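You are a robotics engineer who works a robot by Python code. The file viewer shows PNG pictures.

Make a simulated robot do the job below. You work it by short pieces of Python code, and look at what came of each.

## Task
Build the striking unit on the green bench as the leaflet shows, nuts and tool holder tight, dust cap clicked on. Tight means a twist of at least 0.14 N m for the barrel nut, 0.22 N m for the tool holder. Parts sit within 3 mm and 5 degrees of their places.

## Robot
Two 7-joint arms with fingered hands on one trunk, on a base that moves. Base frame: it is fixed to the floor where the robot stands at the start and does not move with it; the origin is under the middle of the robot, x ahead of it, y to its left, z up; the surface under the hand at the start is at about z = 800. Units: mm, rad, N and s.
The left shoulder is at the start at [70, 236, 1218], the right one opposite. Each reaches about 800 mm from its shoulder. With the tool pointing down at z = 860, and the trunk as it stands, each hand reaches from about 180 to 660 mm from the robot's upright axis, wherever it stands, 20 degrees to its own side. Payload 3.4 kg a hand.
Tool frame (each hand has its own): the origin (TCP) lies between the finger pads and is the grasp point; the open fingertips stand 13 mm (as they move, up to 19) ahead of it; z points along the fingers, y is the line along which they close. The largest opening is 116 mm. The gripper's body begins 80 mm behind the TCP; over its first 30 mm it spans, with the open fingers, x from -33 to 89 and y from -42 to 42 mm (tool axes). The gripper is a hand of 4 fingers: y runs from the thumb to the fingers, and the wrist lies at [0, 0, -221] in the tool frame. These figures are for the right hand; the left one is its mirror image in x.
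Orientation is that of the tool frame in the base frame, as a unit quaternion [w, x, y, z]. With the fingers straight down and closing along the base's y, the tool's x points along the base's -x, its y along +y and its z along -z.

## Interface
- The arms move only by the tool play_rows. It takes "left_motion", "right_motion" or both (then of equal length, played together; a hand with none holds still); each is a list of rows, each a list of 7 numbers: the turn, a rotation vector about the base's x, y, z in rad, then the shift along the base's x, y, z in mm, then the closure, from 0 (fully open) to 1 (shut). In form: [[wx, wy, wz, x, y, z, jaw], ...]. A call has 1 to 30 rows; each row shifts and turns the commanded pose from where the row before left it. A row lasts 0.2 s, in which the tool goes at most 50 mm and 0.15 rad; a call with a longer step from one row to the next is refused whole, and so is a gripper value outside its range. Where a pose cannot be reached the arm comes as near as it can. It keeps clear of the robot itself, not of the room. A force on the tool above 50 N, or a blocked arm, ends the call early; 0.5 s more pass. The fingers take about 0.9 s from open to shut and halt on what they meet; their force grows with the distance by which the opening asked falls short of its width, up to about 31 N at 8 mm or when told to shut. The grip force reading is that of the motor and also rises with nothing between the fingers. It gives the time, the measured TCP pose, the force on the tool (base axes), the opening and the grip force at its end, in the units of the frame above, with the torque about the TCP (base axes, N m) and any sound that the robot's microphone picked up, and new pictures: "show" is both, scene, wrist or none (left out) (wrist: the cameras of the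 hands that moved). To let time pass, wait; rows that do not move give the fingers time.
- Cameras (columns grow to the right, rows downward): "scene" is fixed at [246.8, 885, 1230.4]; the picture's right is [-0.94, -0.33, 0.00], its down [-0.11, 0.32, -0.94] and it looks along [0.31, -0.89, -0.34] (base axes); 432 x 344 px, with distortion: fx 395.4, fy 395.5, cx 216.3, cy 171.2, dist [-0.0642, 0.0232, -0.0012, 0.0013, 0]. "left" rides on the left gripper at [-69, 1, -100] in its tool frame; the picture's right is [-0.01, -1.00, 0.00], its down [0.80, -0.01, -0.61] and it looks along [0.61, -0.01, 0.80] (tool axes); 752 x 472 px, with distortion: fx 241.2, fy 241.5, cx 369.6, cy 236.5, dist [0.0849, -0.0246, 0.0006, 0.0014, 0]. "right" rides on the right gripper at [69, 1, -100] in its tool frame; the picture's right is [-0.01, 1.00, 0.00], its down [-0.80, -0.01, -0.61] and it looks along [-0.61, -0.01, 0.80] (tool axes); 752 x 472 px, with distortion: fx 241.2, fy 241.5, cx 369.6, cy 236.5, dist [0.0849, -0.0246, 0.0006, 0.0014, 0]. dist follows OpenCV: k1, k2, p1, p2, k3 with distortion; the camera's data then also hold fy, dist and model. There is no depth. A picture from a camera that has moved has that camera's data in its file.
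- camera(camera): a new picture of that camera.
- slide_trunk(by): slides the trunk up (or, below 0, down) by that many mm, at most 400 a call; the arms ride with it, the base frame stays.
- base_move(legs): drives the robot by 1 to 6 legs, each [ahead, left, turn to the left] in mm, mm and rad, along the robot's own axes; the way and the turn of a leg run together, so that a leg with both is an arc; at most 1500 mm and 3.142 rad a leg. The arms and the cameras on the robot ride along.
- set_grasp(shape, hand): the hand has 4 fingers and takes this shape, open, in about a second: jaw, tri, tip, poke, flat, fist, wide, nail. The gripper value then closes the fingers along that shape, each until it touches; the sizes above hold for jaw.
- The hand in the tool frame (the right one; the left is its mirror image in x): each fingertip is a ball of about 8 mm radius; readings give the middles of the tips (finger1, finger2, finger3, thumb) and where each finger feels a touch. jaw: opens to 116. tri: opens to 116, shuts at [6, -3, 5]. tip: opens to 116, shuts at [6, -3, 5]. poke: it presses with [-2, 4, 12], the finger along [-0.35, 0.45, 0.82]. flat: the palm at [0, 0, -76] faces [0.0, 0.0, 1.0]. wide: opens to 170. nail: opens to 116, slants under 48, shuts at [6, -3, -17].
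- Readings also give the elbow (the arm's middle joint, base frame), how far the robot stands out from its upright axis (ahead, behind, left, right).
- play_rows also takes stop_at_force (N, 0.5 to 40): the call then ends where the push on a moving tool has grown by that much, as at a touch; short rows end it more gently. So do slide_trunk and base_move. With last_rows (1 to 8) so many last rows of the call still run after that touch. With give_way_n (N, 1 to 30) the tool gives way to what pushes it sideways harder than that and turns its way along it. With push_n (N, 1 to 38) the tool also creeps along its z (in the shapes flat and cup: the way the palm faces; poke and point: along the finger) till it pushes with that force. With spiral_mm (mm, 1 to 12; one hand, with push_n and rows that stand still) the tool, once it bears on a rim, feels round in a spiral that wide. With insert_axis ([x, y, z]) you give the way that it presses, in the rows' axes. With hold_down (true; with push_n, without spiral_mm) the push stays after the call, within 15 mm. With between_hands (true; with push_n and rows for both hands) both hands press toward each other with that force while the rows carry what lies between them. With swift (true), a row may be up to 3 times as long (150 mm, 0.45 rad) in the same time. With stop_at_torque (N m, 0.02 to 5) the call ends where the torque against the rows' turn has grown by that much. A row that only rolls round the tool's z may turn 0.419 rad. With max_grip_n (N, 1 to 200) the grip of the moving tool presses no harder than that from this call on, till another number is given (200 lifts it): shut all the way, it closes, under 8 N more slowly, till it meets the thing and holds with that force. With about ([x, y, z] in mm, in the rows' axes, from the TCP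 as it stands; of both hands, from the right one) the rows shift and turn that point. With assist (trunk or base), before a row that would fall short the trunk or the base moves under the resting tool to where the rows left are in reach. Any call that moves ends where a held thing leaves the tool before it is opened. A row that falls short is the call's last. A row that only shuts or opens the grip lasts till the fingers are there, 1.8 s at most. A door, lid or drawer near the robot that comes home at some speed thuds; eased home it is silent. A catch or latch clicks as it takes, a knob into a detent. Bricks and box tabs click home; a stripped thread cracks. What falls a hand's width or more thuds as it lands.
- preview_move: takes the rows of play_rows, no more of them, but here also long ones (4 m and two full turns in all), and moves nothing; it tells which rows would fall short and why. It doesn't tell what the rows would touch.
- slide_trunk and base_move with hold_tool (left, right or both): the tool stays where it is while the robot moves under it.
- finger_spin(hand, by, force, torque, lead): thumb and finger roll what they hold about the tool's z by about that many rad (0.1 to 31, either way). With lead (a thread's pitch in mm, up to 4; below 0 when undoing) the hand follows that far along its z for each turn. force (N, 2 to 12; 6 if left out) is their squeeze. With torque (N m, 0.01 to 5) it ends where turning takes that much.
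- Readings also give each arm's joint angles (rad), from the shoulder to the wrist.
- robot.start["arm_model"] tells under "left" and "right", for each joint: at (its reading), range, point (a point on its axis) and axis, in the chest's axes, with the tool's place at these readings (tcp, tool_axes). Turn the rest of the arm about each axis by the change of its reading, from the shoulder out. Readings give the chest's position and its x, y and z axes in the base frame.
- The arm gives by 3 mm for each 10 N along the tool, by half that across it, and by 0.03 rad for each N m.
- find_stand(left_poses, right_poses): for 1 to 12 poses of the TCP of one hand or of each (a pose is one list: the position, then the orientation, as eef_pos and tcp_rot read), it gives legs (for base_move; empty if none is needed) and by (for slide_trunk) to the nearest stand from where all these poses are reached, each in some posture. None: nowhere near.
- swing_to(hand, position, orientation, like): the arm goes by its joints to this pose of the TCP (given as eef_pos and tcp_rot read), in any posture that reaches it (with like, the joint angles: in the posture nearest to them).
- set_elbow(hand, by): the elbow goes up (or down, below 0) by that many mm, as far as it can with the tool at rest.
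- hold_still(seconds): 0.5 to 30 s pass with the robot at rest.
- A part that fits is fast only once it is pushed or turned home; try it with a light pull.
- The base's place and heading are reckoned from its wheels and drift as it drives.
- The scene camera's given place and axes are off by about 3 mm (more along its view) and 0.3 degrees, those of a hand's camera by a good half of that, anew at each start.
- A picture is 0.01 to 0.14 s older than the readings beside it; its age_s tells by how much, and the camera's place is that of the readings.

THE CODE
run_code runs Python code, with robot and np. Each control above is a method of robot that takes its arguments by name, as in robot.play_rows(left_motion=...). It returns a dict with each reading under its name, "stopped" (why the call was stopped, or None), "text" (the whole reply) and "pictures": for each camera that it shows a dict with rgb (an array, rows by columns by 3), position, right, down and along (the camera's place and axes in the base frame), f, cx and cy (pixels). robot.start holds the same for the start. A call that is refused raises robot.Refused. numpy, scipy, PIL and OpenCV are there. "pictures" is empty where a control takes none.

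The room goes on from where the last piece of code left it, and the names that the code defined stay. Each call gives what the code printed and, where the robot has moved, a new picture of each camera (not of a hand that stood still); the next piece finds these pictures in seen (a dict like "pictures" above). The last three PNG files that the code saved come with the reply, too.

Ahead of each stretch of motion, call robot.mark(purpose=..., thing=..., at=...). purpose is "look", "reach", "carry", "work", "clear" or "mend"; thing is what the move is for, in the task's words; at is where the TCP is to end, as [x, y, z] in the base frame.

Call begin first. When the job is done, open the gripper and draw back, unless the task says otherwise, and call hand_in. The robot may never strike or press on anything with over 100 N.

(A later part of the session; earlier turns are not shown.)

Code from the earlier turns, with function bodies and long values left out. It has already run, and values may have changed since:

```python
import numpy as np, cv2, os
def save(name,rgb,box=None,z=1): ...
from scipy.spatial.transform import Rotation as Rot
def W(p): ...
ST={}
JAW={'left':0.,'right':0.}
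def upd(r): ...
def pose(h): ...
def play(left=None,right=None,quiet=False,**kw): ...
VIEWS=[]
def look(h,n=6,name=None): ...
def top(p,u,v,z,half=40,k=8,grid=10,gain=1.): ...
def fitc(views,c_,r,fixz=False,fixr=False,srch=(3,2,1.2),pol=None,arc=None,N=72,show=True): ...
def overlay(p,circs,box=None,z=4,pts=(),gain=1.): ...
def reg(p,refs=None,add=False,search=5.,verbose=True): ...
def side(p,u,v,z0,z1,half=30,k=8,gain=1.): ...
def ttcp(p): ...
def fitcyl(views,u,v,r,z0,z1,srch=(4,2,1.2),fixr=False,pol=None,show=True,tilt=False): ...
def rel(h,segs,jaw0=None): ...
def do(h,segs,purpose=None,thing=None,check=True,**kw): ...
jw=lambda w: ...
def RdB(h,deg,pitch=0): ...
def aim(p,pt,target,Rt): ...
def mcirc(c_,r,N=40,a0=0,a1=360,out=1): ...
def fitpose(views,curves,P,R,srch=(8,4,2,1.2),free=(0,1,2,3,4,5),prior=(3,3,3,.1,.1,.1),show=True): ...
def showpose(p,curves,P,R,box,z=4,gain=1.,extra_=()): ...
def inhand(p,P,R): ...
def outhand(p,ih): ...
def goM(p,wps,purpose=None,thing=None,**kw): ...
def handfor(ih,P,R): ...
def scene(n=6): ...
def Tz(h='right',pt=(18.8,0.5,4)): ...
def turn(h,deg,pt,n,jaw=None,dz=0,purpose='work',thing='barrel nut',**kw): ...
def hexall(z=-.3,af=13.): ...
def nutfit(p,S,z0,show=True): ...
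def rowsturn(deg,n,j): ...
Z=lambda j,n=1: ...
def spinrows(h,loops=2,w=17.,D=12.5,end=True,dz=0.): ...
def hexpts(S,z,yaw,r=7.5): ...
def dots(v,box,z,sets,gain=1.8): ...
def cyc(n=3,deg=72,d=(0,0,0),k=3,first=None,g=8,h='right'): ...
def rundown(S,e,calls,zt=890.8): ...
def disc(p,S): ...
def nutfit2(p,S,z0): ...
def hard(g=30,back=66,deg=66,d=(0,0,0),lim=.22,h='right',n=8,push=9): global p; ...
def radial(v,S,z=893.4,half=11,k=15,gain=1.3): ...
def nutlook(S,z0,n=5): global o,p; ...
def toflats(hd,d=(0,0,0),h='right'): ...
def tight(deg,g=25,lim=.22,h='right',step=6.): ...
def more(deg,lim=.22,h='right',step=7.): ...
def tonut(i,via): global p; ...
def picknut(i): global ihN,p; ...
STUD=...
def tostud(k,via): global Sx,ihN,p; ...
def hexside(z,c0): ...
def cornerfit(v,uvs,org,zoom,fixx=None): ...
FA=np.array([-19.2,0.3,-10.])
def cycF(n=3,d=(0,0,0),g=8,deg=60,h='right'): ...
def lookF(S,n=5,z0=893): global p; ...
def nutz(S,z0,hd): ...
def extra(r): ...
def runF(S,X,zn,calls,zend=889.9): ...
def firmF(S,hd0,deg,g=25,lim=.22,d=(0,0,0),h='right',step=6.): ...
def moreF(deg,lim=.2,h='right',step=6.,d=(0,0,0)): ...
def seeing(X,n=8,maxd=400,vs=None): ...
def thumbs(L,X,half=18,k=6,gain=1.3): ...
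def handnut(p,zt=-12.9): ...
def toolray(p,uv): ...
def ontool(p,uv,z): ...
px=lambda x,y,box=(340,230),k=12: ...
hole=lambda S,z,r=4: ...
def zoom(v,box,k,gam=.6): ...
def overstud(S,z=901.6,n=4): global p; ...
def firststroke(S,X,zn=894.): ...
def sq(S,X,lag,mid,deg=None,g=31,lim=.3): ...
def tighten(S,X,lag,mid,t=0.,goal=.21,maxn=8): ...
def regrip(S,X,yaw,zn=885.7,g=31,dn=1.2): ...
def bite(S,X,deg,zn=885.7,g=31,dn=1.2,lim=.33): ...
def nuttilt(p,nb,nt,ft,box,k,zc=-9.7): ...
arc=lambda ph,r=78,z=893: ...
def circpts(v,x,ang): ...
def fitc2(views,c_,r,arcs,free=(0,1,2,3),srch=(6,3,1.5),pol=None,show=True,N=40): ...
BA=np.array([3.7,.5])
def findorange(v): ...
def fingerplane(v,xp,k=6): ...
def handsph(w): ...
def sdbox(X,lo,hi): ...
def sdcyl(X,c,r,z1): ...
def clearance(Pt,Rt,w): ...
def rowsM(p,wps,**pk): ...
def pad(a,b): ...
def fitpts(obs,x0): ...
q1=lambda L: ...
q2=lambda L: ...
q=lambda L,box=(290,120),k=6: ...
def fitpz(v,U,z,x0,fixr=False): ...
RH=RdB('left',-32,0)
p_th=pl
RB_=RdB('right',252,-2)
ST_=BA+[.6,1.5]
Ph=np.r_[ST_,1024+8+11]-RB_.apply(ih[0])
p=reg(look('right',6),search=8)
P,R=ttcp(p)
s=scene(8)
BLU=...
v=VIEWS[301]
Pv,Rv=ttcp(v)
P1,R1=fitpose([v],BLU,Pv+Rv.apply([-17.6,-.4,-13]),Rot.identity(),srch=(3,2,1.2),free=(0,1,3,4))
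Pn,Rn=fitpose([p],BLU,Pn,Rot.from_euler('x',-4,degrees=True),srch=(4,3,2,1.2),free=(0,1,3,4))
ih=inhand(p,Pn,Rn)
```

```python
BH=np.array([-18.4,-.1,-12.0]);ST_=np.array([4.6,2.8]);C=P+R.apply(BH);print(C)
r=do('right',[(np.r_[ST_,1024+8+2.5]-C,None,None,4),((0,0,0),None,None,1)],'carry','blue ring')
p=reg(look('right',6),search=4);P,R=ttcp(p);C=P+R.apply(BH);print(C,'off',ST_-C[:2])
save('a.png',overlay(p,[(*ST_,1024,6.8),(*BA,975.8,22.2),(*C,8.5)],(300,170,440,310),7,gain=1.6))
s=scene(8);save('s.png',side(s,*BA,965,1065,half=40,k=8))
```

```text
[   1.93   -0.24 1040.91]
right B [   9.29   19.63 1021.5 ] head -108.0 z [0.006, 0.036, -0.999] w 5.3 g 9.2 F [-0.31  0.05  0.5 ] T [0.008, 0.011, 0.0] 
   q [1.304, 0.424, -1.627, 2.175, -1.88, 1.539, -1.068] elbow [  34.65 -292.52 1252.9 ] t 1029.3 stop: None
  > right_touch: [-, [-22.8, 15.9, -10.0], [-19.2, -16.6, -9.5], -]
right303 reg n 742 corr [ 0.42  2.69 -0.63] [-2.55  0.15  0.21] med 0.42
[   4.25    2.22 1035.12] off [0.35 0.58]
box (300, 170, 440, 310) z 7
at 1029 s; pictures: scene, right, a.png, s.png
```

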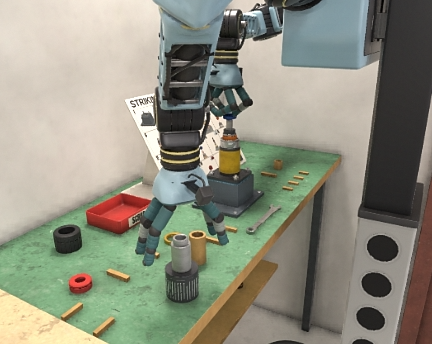

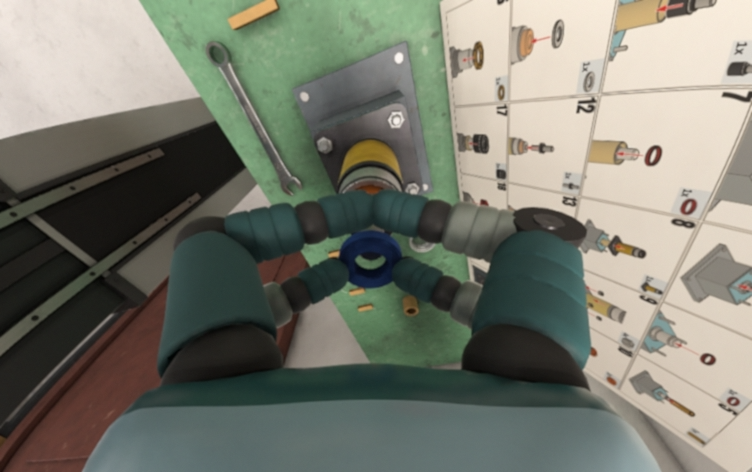

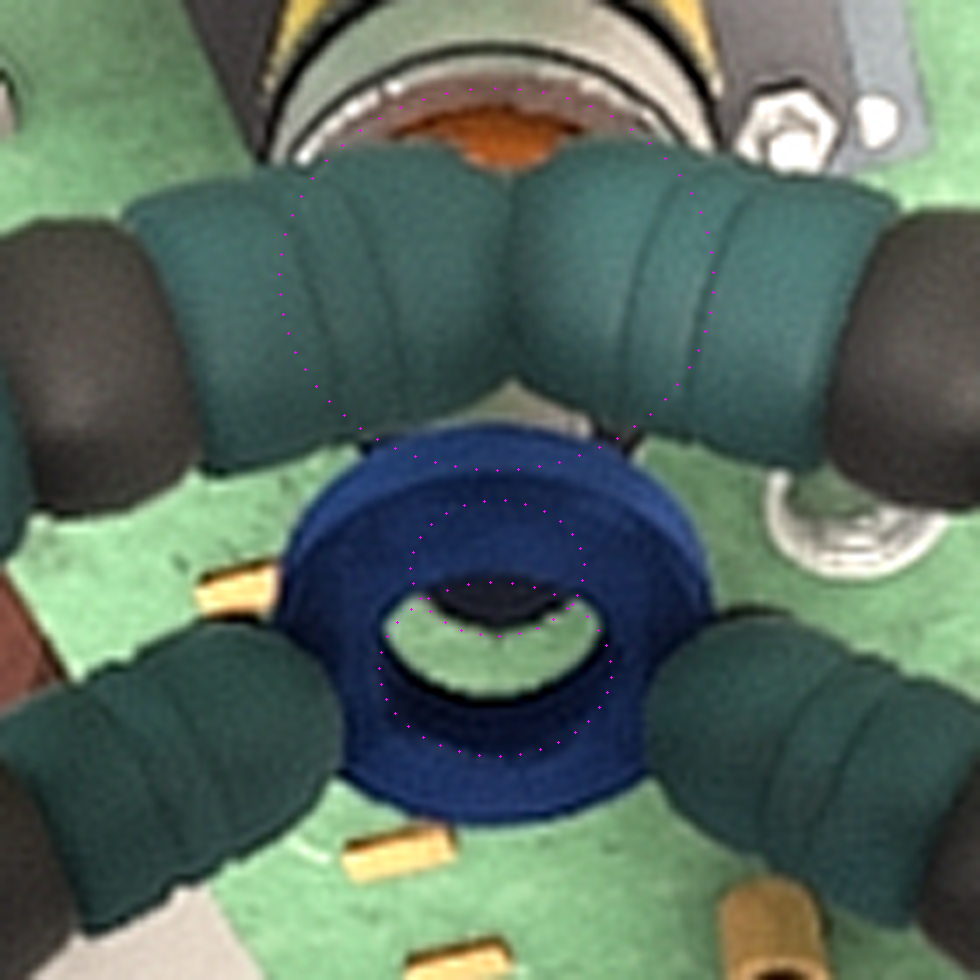

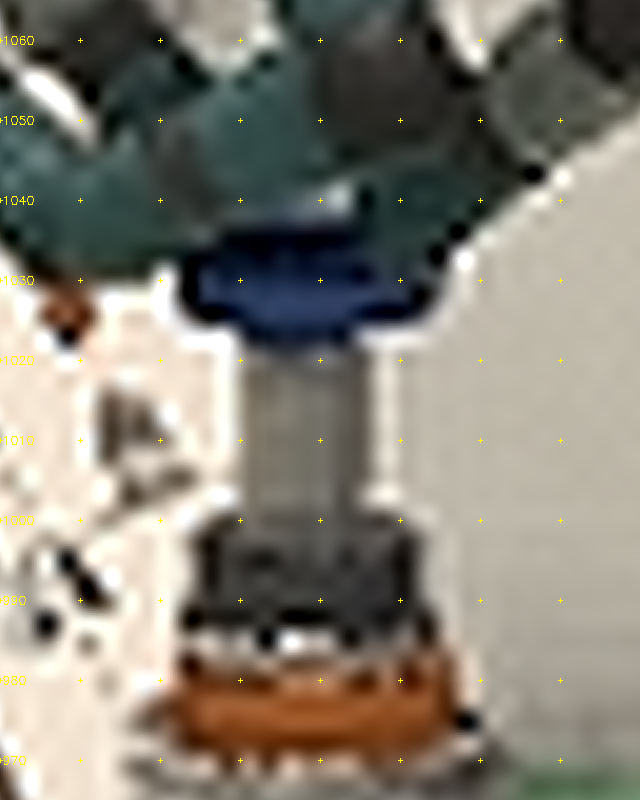

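```python
r=do('right',[((.5,1.0,-1.5),None,None,1),((0,0,-7),None,None,4),((0,0,0),None,None,2)],'carry','blue ring')
p=reg(look('right',6),search=4,verbose=False);P,R=ttcp(p);C=P+R.apply(BH);print(C,'off',ST_-C[:2])
save('a.png',overlay(p,[(*ST_,1024,6.8),(*BA,975.8,22.2),(*C,8.5)],(300,170,440,310),7,gain=1.6))
s=scene(8);save('s.png',side(s,*BA,965,1065,half=40,k=8))
```

```text
right B [   9.28   20.95 1013.1 ] head -107.9 z [0.007, 0.035, -0.999] w 0.1 g 9.2 F [ 0.31 -0.66  0.7 ] T [-0.002, 0.01, 0.01] 
   q [1.29, 0.417, -1.646, 2.157, -1.902, 1.524, -1.077] elbow [  33.5 -292.3 1248.8] t 1031.3 stop: None
  > right_touch: [-, [-18.7, 5.8, -14.2], -, -]
[   5.83    3.63 1025.49] off [-1.23 -0.83]
box (300, 170, 440, 310) z 7
at 1031 s; pictures: scene, right, a.png, s.png
```

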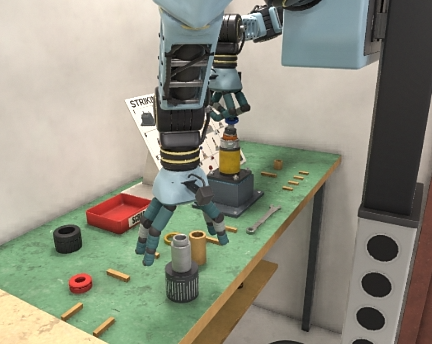

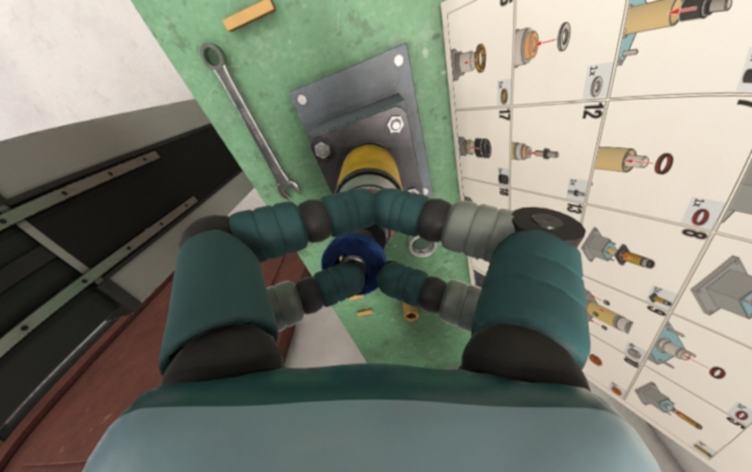

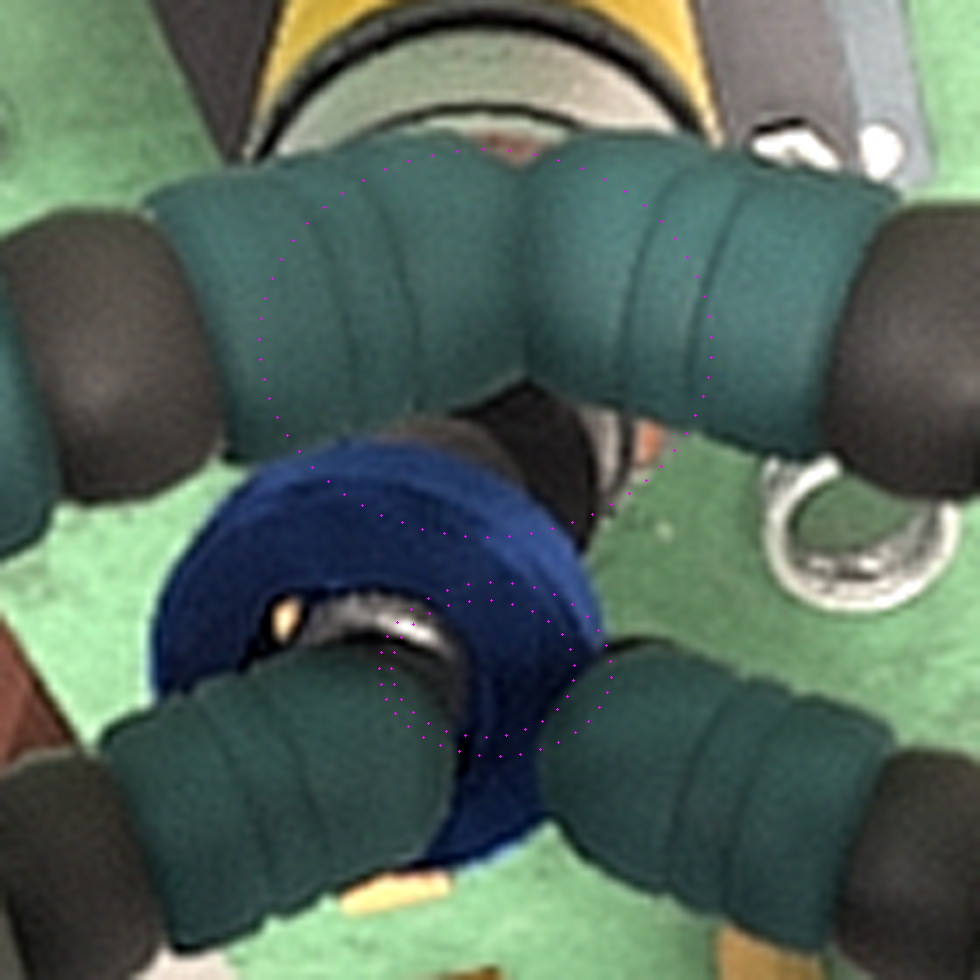

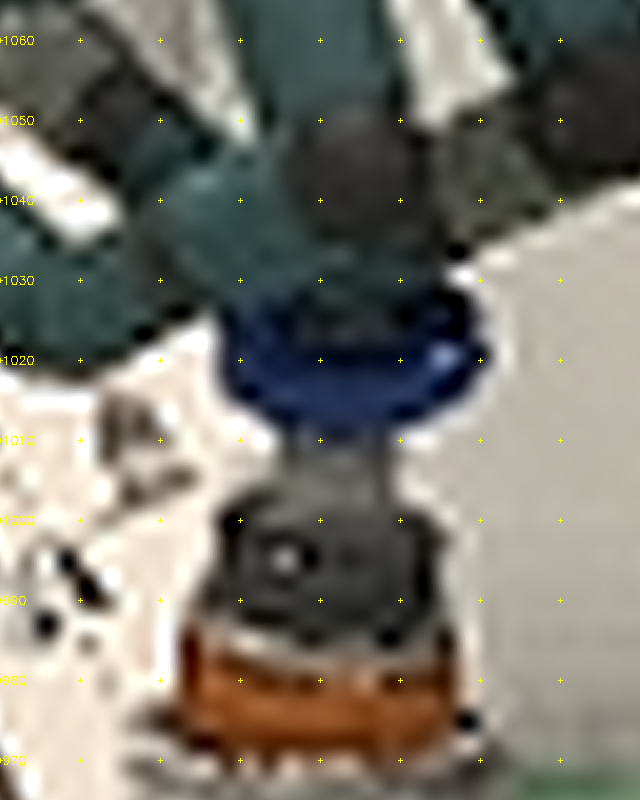

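```python
rows=[[0,0,0,0,0,.5,jw(w)] for w in (6,11,16,21,27,34,41)]+Z(jw(41),2)
robot.mark(purpose='mend',thing='blue ring',at=pose('right')[0].tolist())
r=play(right=rows)
p=reg(look('right',6),search=4,verbose=False);P,R=ttcp(p);print(P+R.apply(FA))
save('a.png',overlay(p,[(*BA,1024,6.8),(*BA,975.8,22.2),(*BA,1006.6,16.8)],(300,170,440,310),7,gain=1.6))
s=scene(8);save('s.png',side(s,*BA,965,1065,half=40,k=8))
```

```text
right B [  10.04   21.27 1017.4 ] head -108.1 z [0.007, 0.035, -0.999] w 41.6 g 0.0 F [-0.71 -0.01 -0.4 ] T [-0.008, -0.011, -0.02] 
   q [1.297, 0.419, -1.639, 2.162, -1.894, 1.529, -1.073] elbow [  37.21 -289.57 1250.8 ] t 1034.8 stop: None
[   5.61    2.79 1027.28]
box (300, 170, 440, 310) z 7
at 1035 s; pictures: scene, right, a.png, s.png
```

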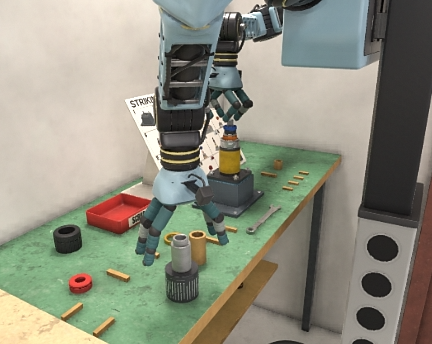

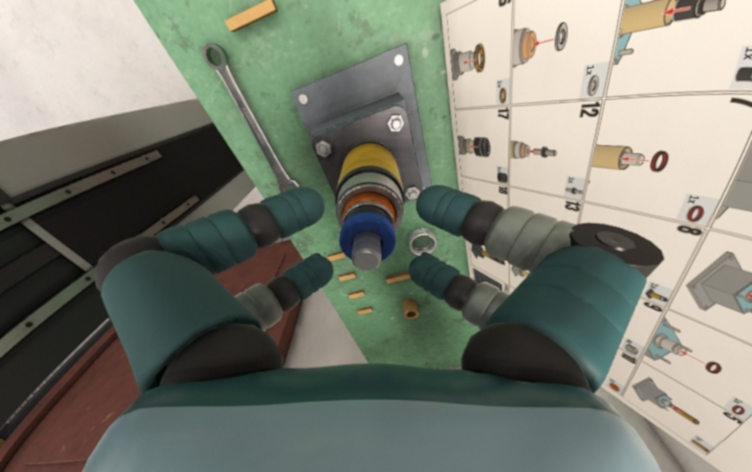

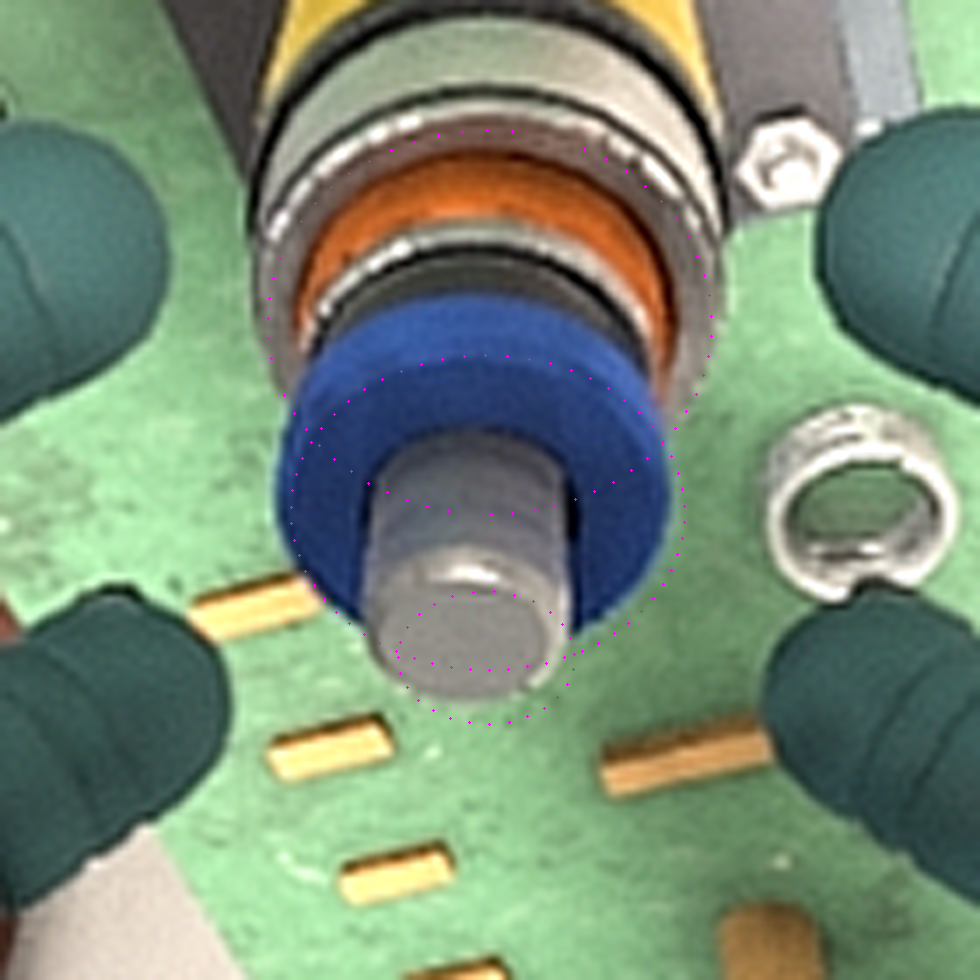

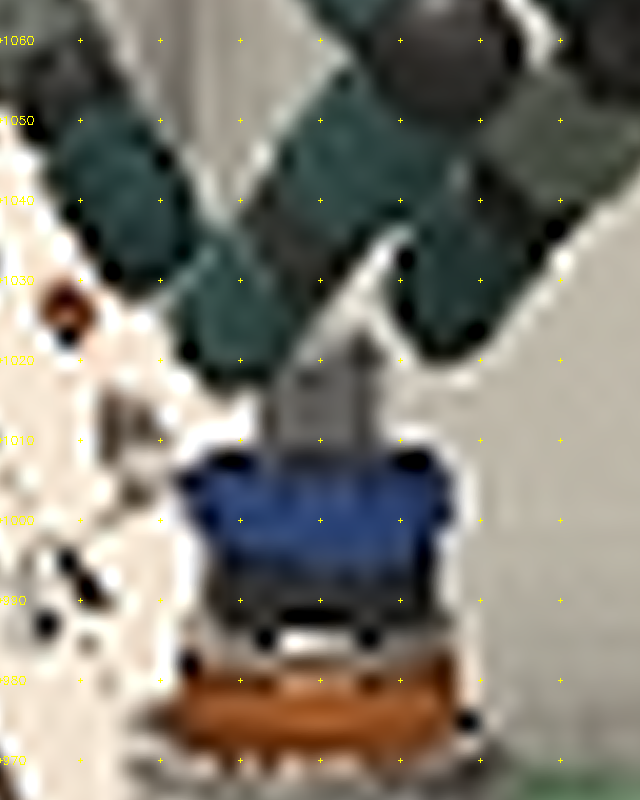

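```python
p=reg(look('right',10),search=3)
for k in 'BC':
    st=fitc([p],np.r_[STUD[k],893.4],3.2,fixz=True,fixr=True,srch=(1.5,1),show=False);print(k,st[:2]-STUD[k])
xb=fitcyl([p],*BA,27.3,895,945,fixr=False)
print('stem top');xt=fitc([p],np.r_[BA+[0,1.5],1023.6],7.6,srch=(2.5,1.2),fixz=True,arc=(0,95))
print('blue');xr=fitc([p],np.r_[BA,1006.3],16.9,srch=(2.5,1.2),fixz=True,arc=(90,30));xr=fitc2([p],np.r_[BA,1006.3],16.9,[[(-70,10),(135,215)]],free=(0,1,3),srch=(2.5,1.2))
print('rim');xq=fitc2([p],np.r_[BA,975.8],22.2,[[(10,135)]],free=(0,1),srch=(2,1.2))
save('a.png',np.hstack([top(p,*BA,z,half=28,k=7,gain=1.5) for z in (975.8,1006.6,1024)]))
save('b.png',np.hstack([top(VIEWS[295],*BA,z,half=28,k=7,gain=1.5) for z in (975.8,998.6,1024)]))
```

```text
right306 reg n 794 corr [ 1.71  3.44 -0.75] [-0.19 -0.49 -0.91] med 0.34
B [-0.12  0.07]
C [-0.14  0.23]
axis [3.41 0.69] dia 55.11 tilt deg [0. 0.] n 29 med 0.06
stem top
c [   3.2     3.94 1023.6 ] dia 15.91 n 71 med 0.17
blue
c [   1.83    3.36 1006.3 ] dia 36.25 n 72 med 0.09
c [   3.01    2.65 1006.3 ] dia 33.64 n 80 med 0.13
rim
c [  4.13   2.01 975.8 ] dia 44.40 n 40 med 0.16
at 1035 s; pictures: a.png, b.png
```

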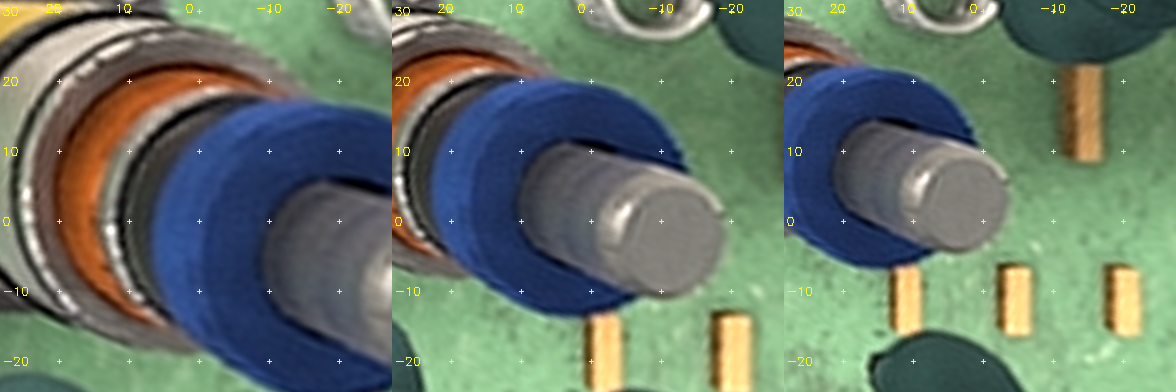

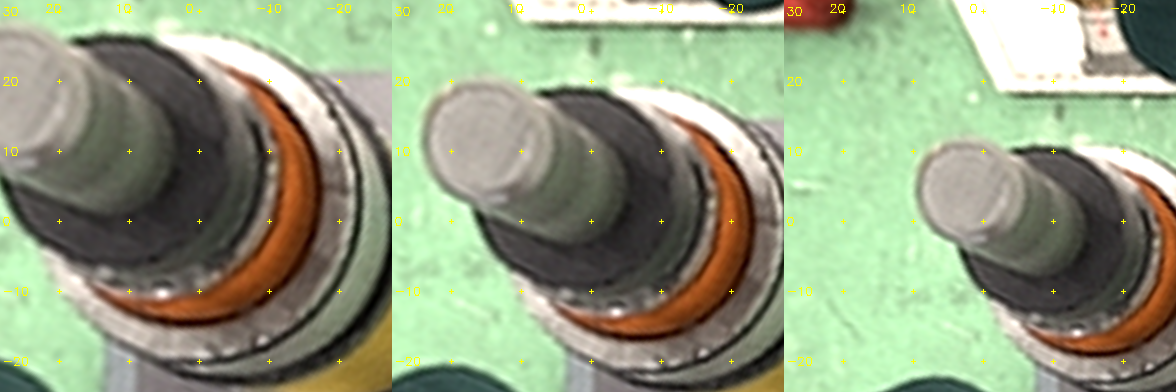

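```python
SP=np.array([35.4,-160.8]);RS=RdB('right',250,0)
robot.mark(purpose='clear',thing='blue ring',at=W(np.r_[SP,852]).tolist())
upd(robot.set_grasp(shape='jaw',hand='right'));JAW['right']=0
p=reg(look('right',3),search=4,verbose=False);P,R=ttcp(p)
r=goM(p,[(P+[-3,-30,10],None),([12,-105,1005],RS,0.),([32,-158,900],RS,jw(50)),(np.r_[SP,850],RS)],'reach','spring',pk=dict(step=38,smooth=18))
p=reg(look('right',6),search=8);print(ttcp(p)[0]);p_sp=p
save('a.png',overlay(p,[(*SP,822,20),(*SP,803,20)],(300,120,440,250),7,gain=1.2))
pl=reg(look('left',6),search=6);P,R=ttcp(pl);print(P)
x1=fitc([pl],[-105,390,855],27.5,srch=(4,2,1.2),arc=(180,120),fixz=True);x0=fitc([pl],[x1[0],x1[1],803],27.5,srch=(3,2,1.2),arc=(180,60),fixz=True,fixr=True);x2=fitc([pl],[x1[0],x1[1],914],8.8,srch=(4,2,1.2),fixz=True)
save('b.png',overlay(pl,[tuple(x1),tuple(x0),tuple(x2)],(300,100,450,270),6))
```

```text
right B [  33.5  -163.04  849.4 ] head -109.9 z [0.0, 0.0, -1.0] w 49.4 g 0.1 F [ 0.33  0.46 -0.1 ] T [-0.03, -0.005, 0.0] 
   q [1.045, 0.932, -1.876, 2.012, -2.229, 1.098, -1.497] elbow [ -63.14 -409.69 1226.  ] t 1038.4 stop: None
right308 reg n 381 corr [ 1.84  3.22 -0.26] [-1.34  0.03  0.4 ] med 0.22
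[  35.33 -161.5   850.98]
box (300, 120, 440, 250) z 7
left309 reg n 1197 corr [ 0.09 -3.95  0.25] [-0.71  0.89  0.15] med 0.31
[-107.44  387.45  902.73]
c [-103.4   388.68  855.  ] dia 55.82 n 71 med 0.12
c [-103.77  387.22  803.  ] dia 55.00 n 56 med 0.44
c [-104.37  388.94  914.  ] dia 18.78 n 65 med 0.10
box (300, 100, 450, 270) z 6
at 1038 s; pictures: scene, right, a.png, b.png
```

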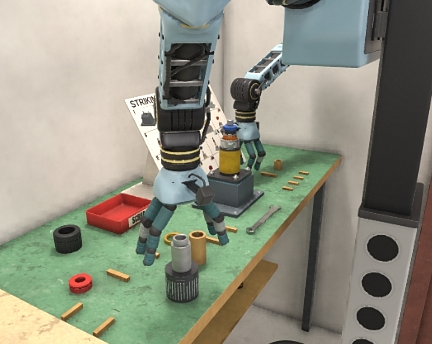

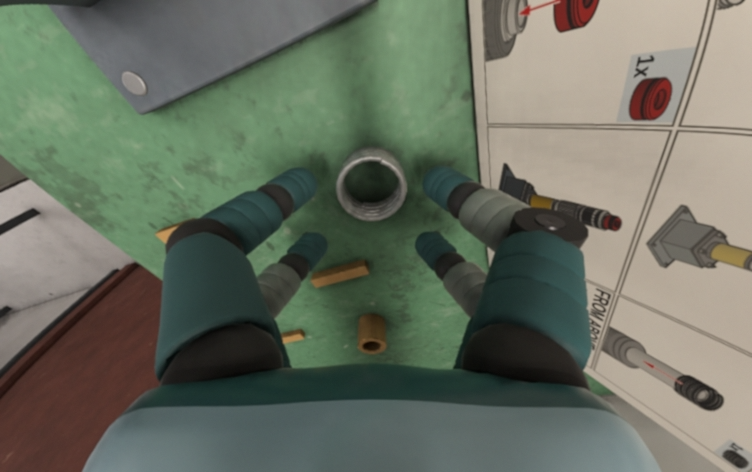

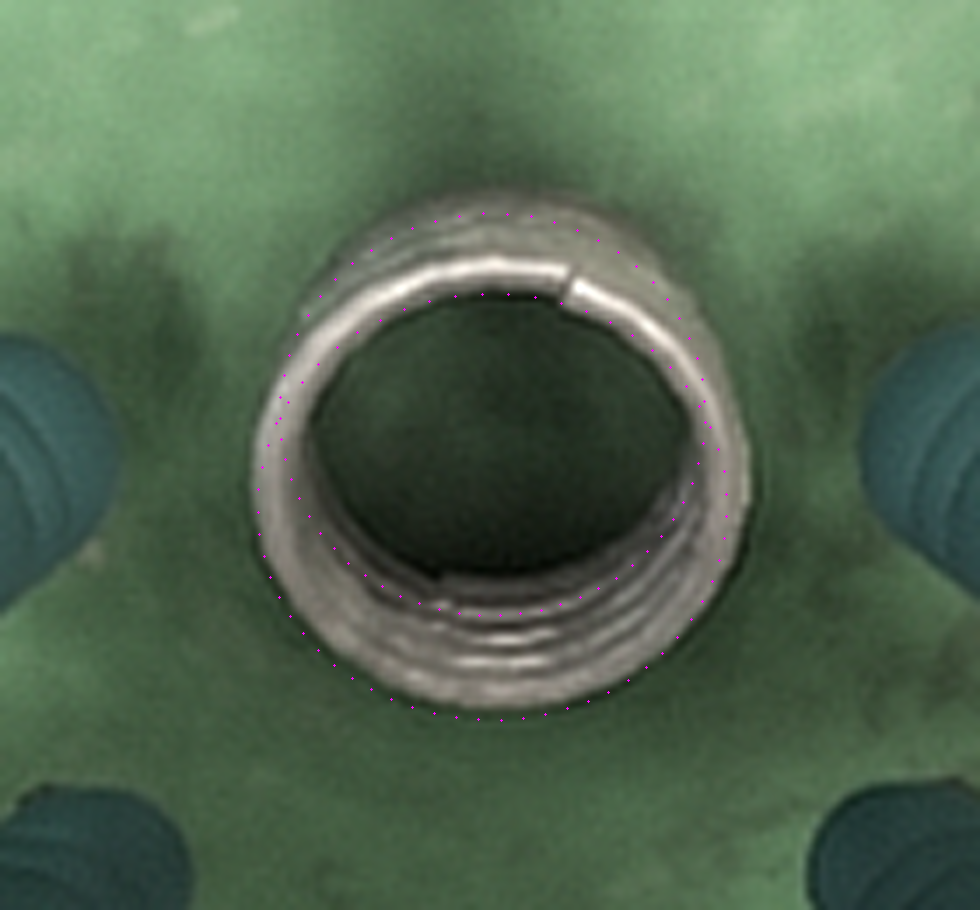

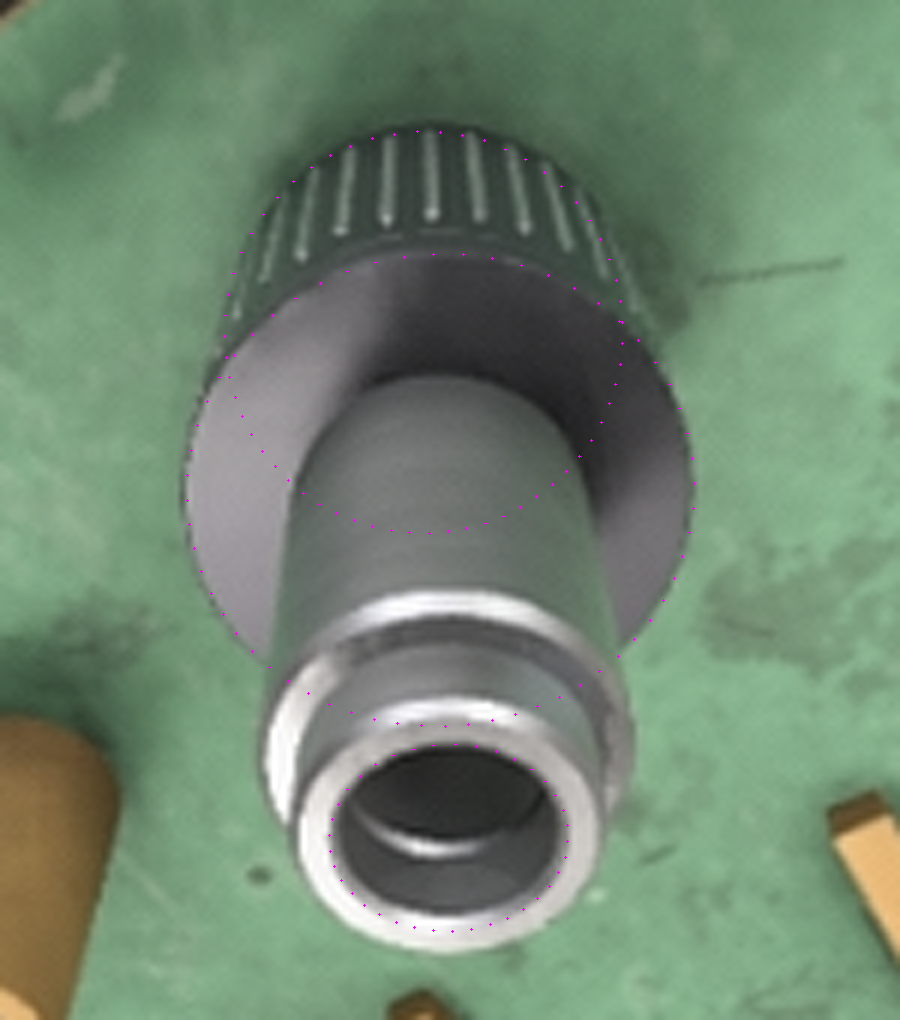

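```python
TH=np.array([-103.7,388.5])
d,w=aim(pl,np.zeros(3),np.r_[TH,848],RH);print(d)
r=do('left',[((d[0],d[1],-25),w,jw(66),4),((0,0,d[2]+25),None,jw(58),3),((0,0,0),None,None,1)],'reach','tool holder')
pl=reg(look('left',6),search=5);P,R=ttcp(pl);print(P,ST['left_fingertips'])
x1=fitc([pl,p_th],np.r_[TH,855],27.8,srch=(3,2,1.2),arc=(180,35),fixr=True);x2=fitc([pl],np.r_[TH,855],27.8,srch=(3,2,1.2),arc=(180,110),fixr=True,fixz=True)
save('a.png',overlay(pl,[tuple(x2),(x2[0],x2[1],803,27.8),(x2[0],x2[1],855,16)],(250,100,500,400),3.6))
```

```text
[  3.74   1.05 -54.73]
left B [-106.05  389.78  846.8 ] head -31.8 z [0.002, 0.002, -1.0] w 57.7 g 0.1 F [0.48 0.18 0.  ] T [0.041, -0.003, -0.06] 
   q [0.916, 1.632, -2.072, 2.239, -2.503, 0.737, 2.047] elbow [-221.37  538.21 1309.3 ] t 1041.4 stop: None
left310 reg n 456 corr [ 1.92 -2.44  0.68] [ 0.26  2.32 -1.69] med 0.32
[-103.41  387.74  848.46] [[-19.2, 36.3, 4.7], [19.7, 37.1, 3.7], [18.5, -37.1, 4.6], [-18.8, -36.9, 4.2]]
c [-103.26  388.2   854.16] dia 55.60 n 131 med 0.17
c [-103.49  388.53  855.  ] dia 55.60 n 68 med 0.29
box (250, 100, 500, 400) z 3.6
at 1041 s; pictures: scene, left, a.png
```

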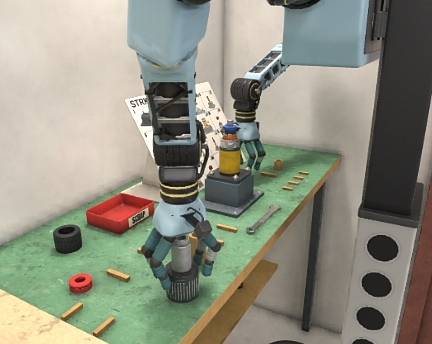

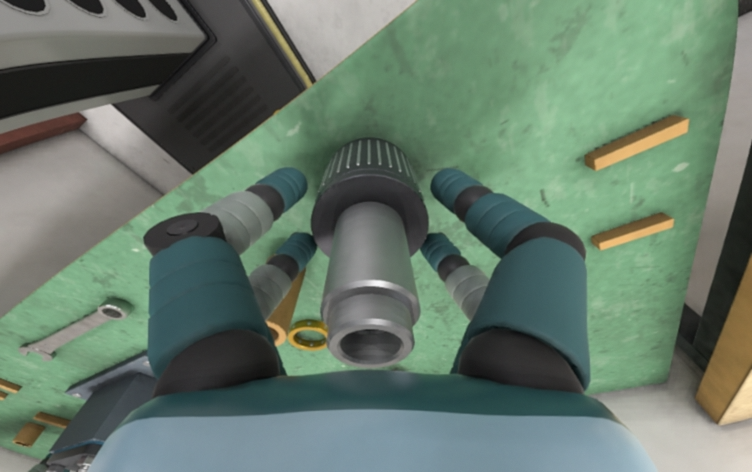

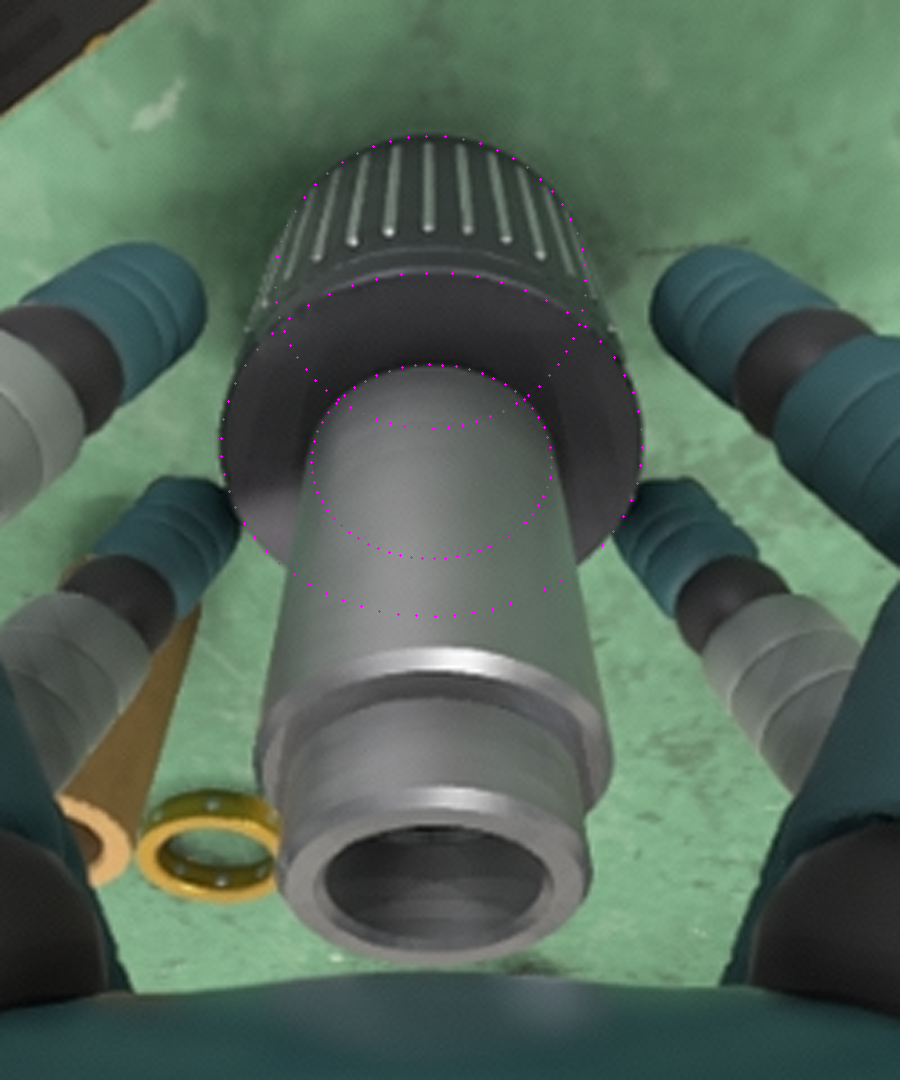

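```python
TH=np.array([-103.5,388.5])
r=do('left',[((-.1,.7,0),None,None,1)]);r=play(left=Z(1.,4),max_grip_n=20);print(ST['left_fingertips'])
pl=reg(look('left',6),search=4,verbose=False)
a0=148
xk=fitc([pl],np.r_[TH,854.8],27.8,srch=(2,1.2),arc=(180,110),fixr=True,fixz=True)
xh=fitc([pl],np.r_[xk[:2],912.5],8.6,srch=(5,3,1.5),fixz=True);print(xh)
HOL=[(mcirc((0,0,51.8),27.8,a0=a0-35,a1=a0+35),None),(mcirc((0,0,51.8),27.8,a0=a0+75,a1=a0+125),None),(mcirc((0,0,51.8),27.8,a0=a0-125,a1=a0-75),None),(mcirc((0,0,0),27.8,a0=a0-45,a1=a0+45),None),(mcirc((0,0,51.8),16,a0=a0-80,a1=a0+80),None),(mcirc((0,0,109.5),xh[3]),None)]
Pn,Rn=fitpose([pl],HOL,np.r_[xk[:2],803],Rot.identity(),srch=(3,2,1.2),free=(0,1,3,4));ih0=inhand(pl,Pn,Rn);print('standing',ih0[0])
r=do('left',[((0,0,16),None,None,4),((0,0,0),None,None,2)],'carry','tool holder');print(ST['left_fingertips'])
pl=reg(look('left',6),search=4)
Pn,Rn=fitpose([pl],HOL,*outhand(pl,ih0),srch=(3,2,1.2),free=(0,1,2,3,4));ih=inhand(pl,Pn,Rn);print('lifted',ih[0],(ih[1]*ih0[1].inv()).as_rotvec(degrees=True))
save('a.png',showpose(pl,HOL,Pn,Rn,(250,100,500,400),3.6))
```

```text
left B [-105.99  390.    846.4 ] head -31.8 z [0.002, 0.002, -1.0] w 57.7 g 0.3 F [-0.15 -0.33 -1.7 ] T [0.005, -0.03, 0.0] 
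   q [0.915, 1.632, -2.072, 2.238, -2.501, 0.735, 2.047] elbow [-221.37  538.21 1309.3 ] t 1041.7 stop: None
left B [-106.09  389.98  846.4 ] head -31.8 z [0.004, -0.001, -1.0] w 39.6 g 20.3 F [-0.01 -1.22 -0.3 ] T [-0.056, -0.029, 0.03] 
   q [0.915, 1.635, -2.072, 2.238, -2.501, 0.731, 2.046] elbow [-221.46  540.62 1310.  ] t 1043.5 stop: None
  > left_touch: [[-15.9, 23.9, 3.0], [14.8, 24.2, 4.4], [16.4, -22.3, 4.4], [-15.3, -22.0, 3.9]]
[[-18.9, 26.5, 4.2], [19.4, 28.7, 3.4], [18.6, -27.8, 4.1], [-18.9, -25.4, 4.3]]
c [-103.45  388.43  854.8 ] dia 55.60 n 68 med 0.44
c [-104.65  389.16  912.5 ] dia 17.18 n 67 med 0.24
[-104.65  389.16  912.5     8.59]
pose [-103.81  388.65  803.  ] rot deg [0.23 0.36 0.  ] n 220 med 0.32
standing [-0.2   0.03 44.98]
left B [-105.53  389.66  862.7 ] head -31.8 z [0.002, -0.0, -1.0] w 39.7 g 20.2 F [-0.15  0.28 -4.6 ] T [0.02, 0.003, -0.02] 
   q [0.922, 1.691, -2.042, 2.292, -2.463, 0.764, 1.997] elbow [-230.03  539.75 1318.4 ] t 1044.8 stop: None
  > left_touch: [[-16.7, 23.5, 3.3], [14.0, 24.4, 3.9], [15.8, -23.4, 4.4], [-15.9, -22.1, 4.3]]
[[-18.9, 26.5, 4.2], [19.4, 28.7, 3.4], [19.0, -28.9, 5.3], [-18.9, -25.4, 4.3]]
left312 reg n 655 corr [ 2.22 -1.11 -0.47] [ 0.65  0.9  -0.68] med 0.35
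pose [-103.03  389.04  819.38] rot deg [ 0.68  0.43 -0.03] n 215 med 0.21
lifted [-0.62 -0.33 44.61] [ 0.33 -0.22  0.  ]
box (250, 100, 500, 400) z 3.6
at 1045 s; pictures: scene, left, a.png
```

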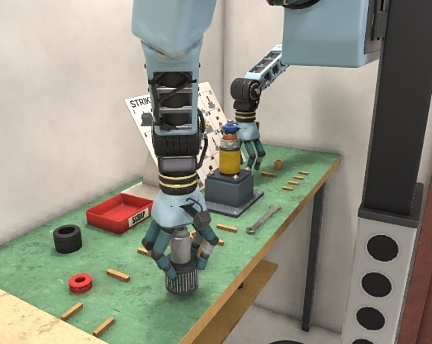

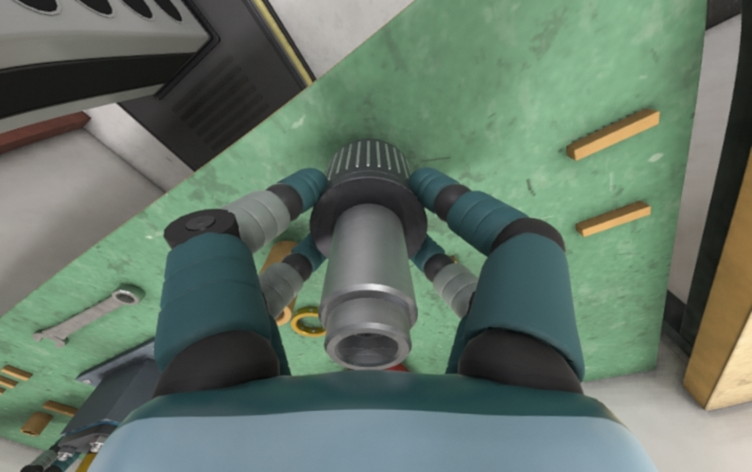

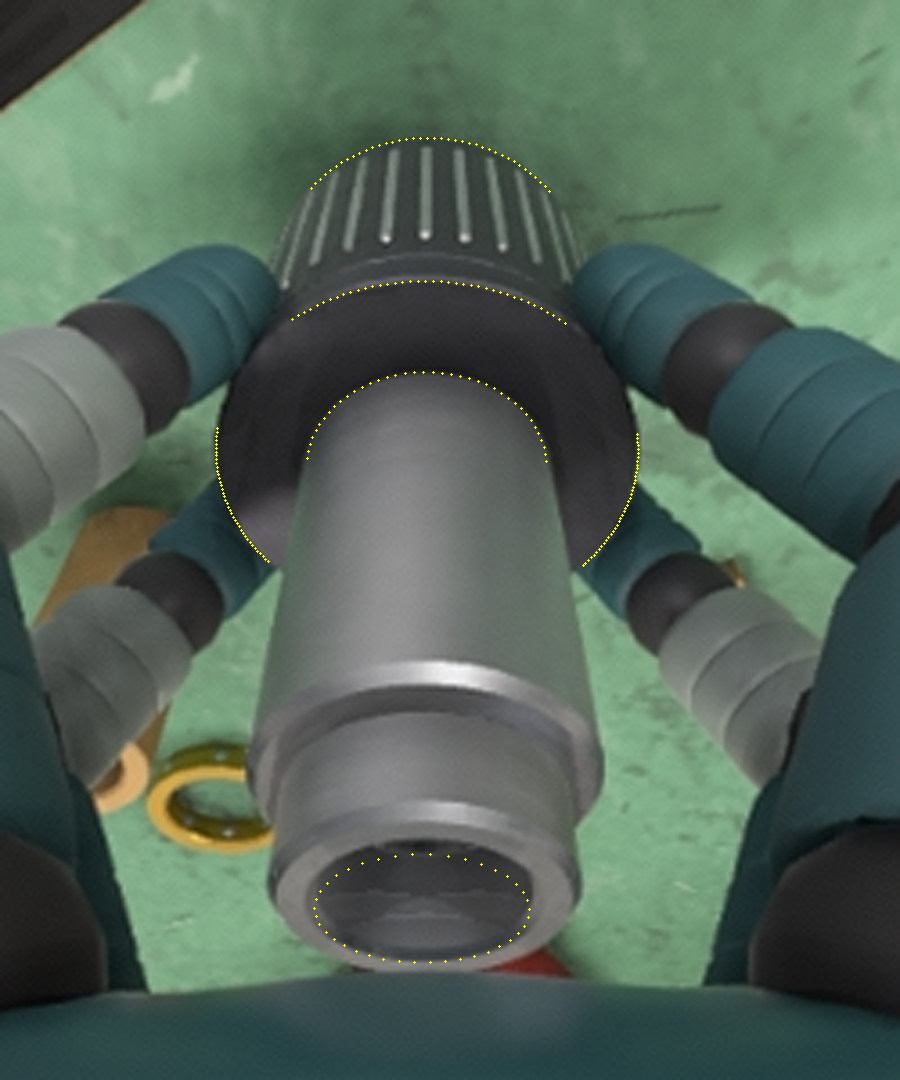

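```python
P,R=ttcp(pl);BA=np.array([3.7,.8]);RH2=RdB('left',-36,0)
Pt,Rt=handfor(ih,np.r_[BA,1038],Rot.from_euler('z',-4,degrees=True));print(Pt,Rt.apply([0,0,1]))
r=goM(pl,[([-70,385,915],None),([22,300,995],None),([26,130,1078],None),([10,35,Pt[2]+3],Rt),(Pt,Rt)],'carry','tool holder',pk=dict(step=32,smooth=22))
pl=reg(look('left',6),search=8);P,R=ttcp(pl);print(ST['left_fingertips'])
Pn,Rn=fitpose([pl],HOL,*outhand(pl,ih),srch=(3,2,1.2),free=(0,1,2,3,4));ih=inhand(pl,Pn,Rn);print('in hand',ih[0],(ih[1]*ih0[1].inv()).as_rotvec(degrees=True))
save('a.png',showpose(pl,HOL,Pn,Rn,(290,50,460,260),5,extra_=[(*BA,975.8,22.2),(*BA,955,27)]))
s=scene(8);save('s.png',side(s,*BA,945,1105,half=50,k=6))
```

```text
[   3.69    0.77 1082.61] [ 0.01 -0.01 -1.  ]
left B [   0.74    0.42 1081.2 ] head -35.6 z [0.01, -0.009, -1.0] w 39.2 g 20.6 F [ 0.3   0.05 -6.  ] T [-0.044, 0.023, 0.02] 
   q [1.431, 0.239, -1.536, 2.103, -1.703, 1.635, 2.806] elbow [  52.97  303.82 1287.8 ] t 1049.2 stop: None
  > left_touch: [[-15.7, 22.0, 3.9], [16.1, 24.1, 3.9], [16.2, -23.3, 4.2], [-15.8, -22.3, 3.9]]
left313 reg n 781 corr [ 1.22  0.3  -0.24] [-1.09  2.57 -0.75] med 0.23
[[-19.2, 26.6, 4.3], [19.4, 28.7, 3.4], [19.3, -28.3, 4.1], [-18.9, -25.4, 4.3]]
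pose [   3.68    1.76 1038.03] rot deg [ 0.07 -0.12 -3.76] n 210 med 0.27
in hand [-0.42 -0.48 44.86] [ 0.26 -0.16 -0.  ]
box (290, 50, 460, 260) z 5
at 1049 s; pictures: scene, left, a.png, s.png
```

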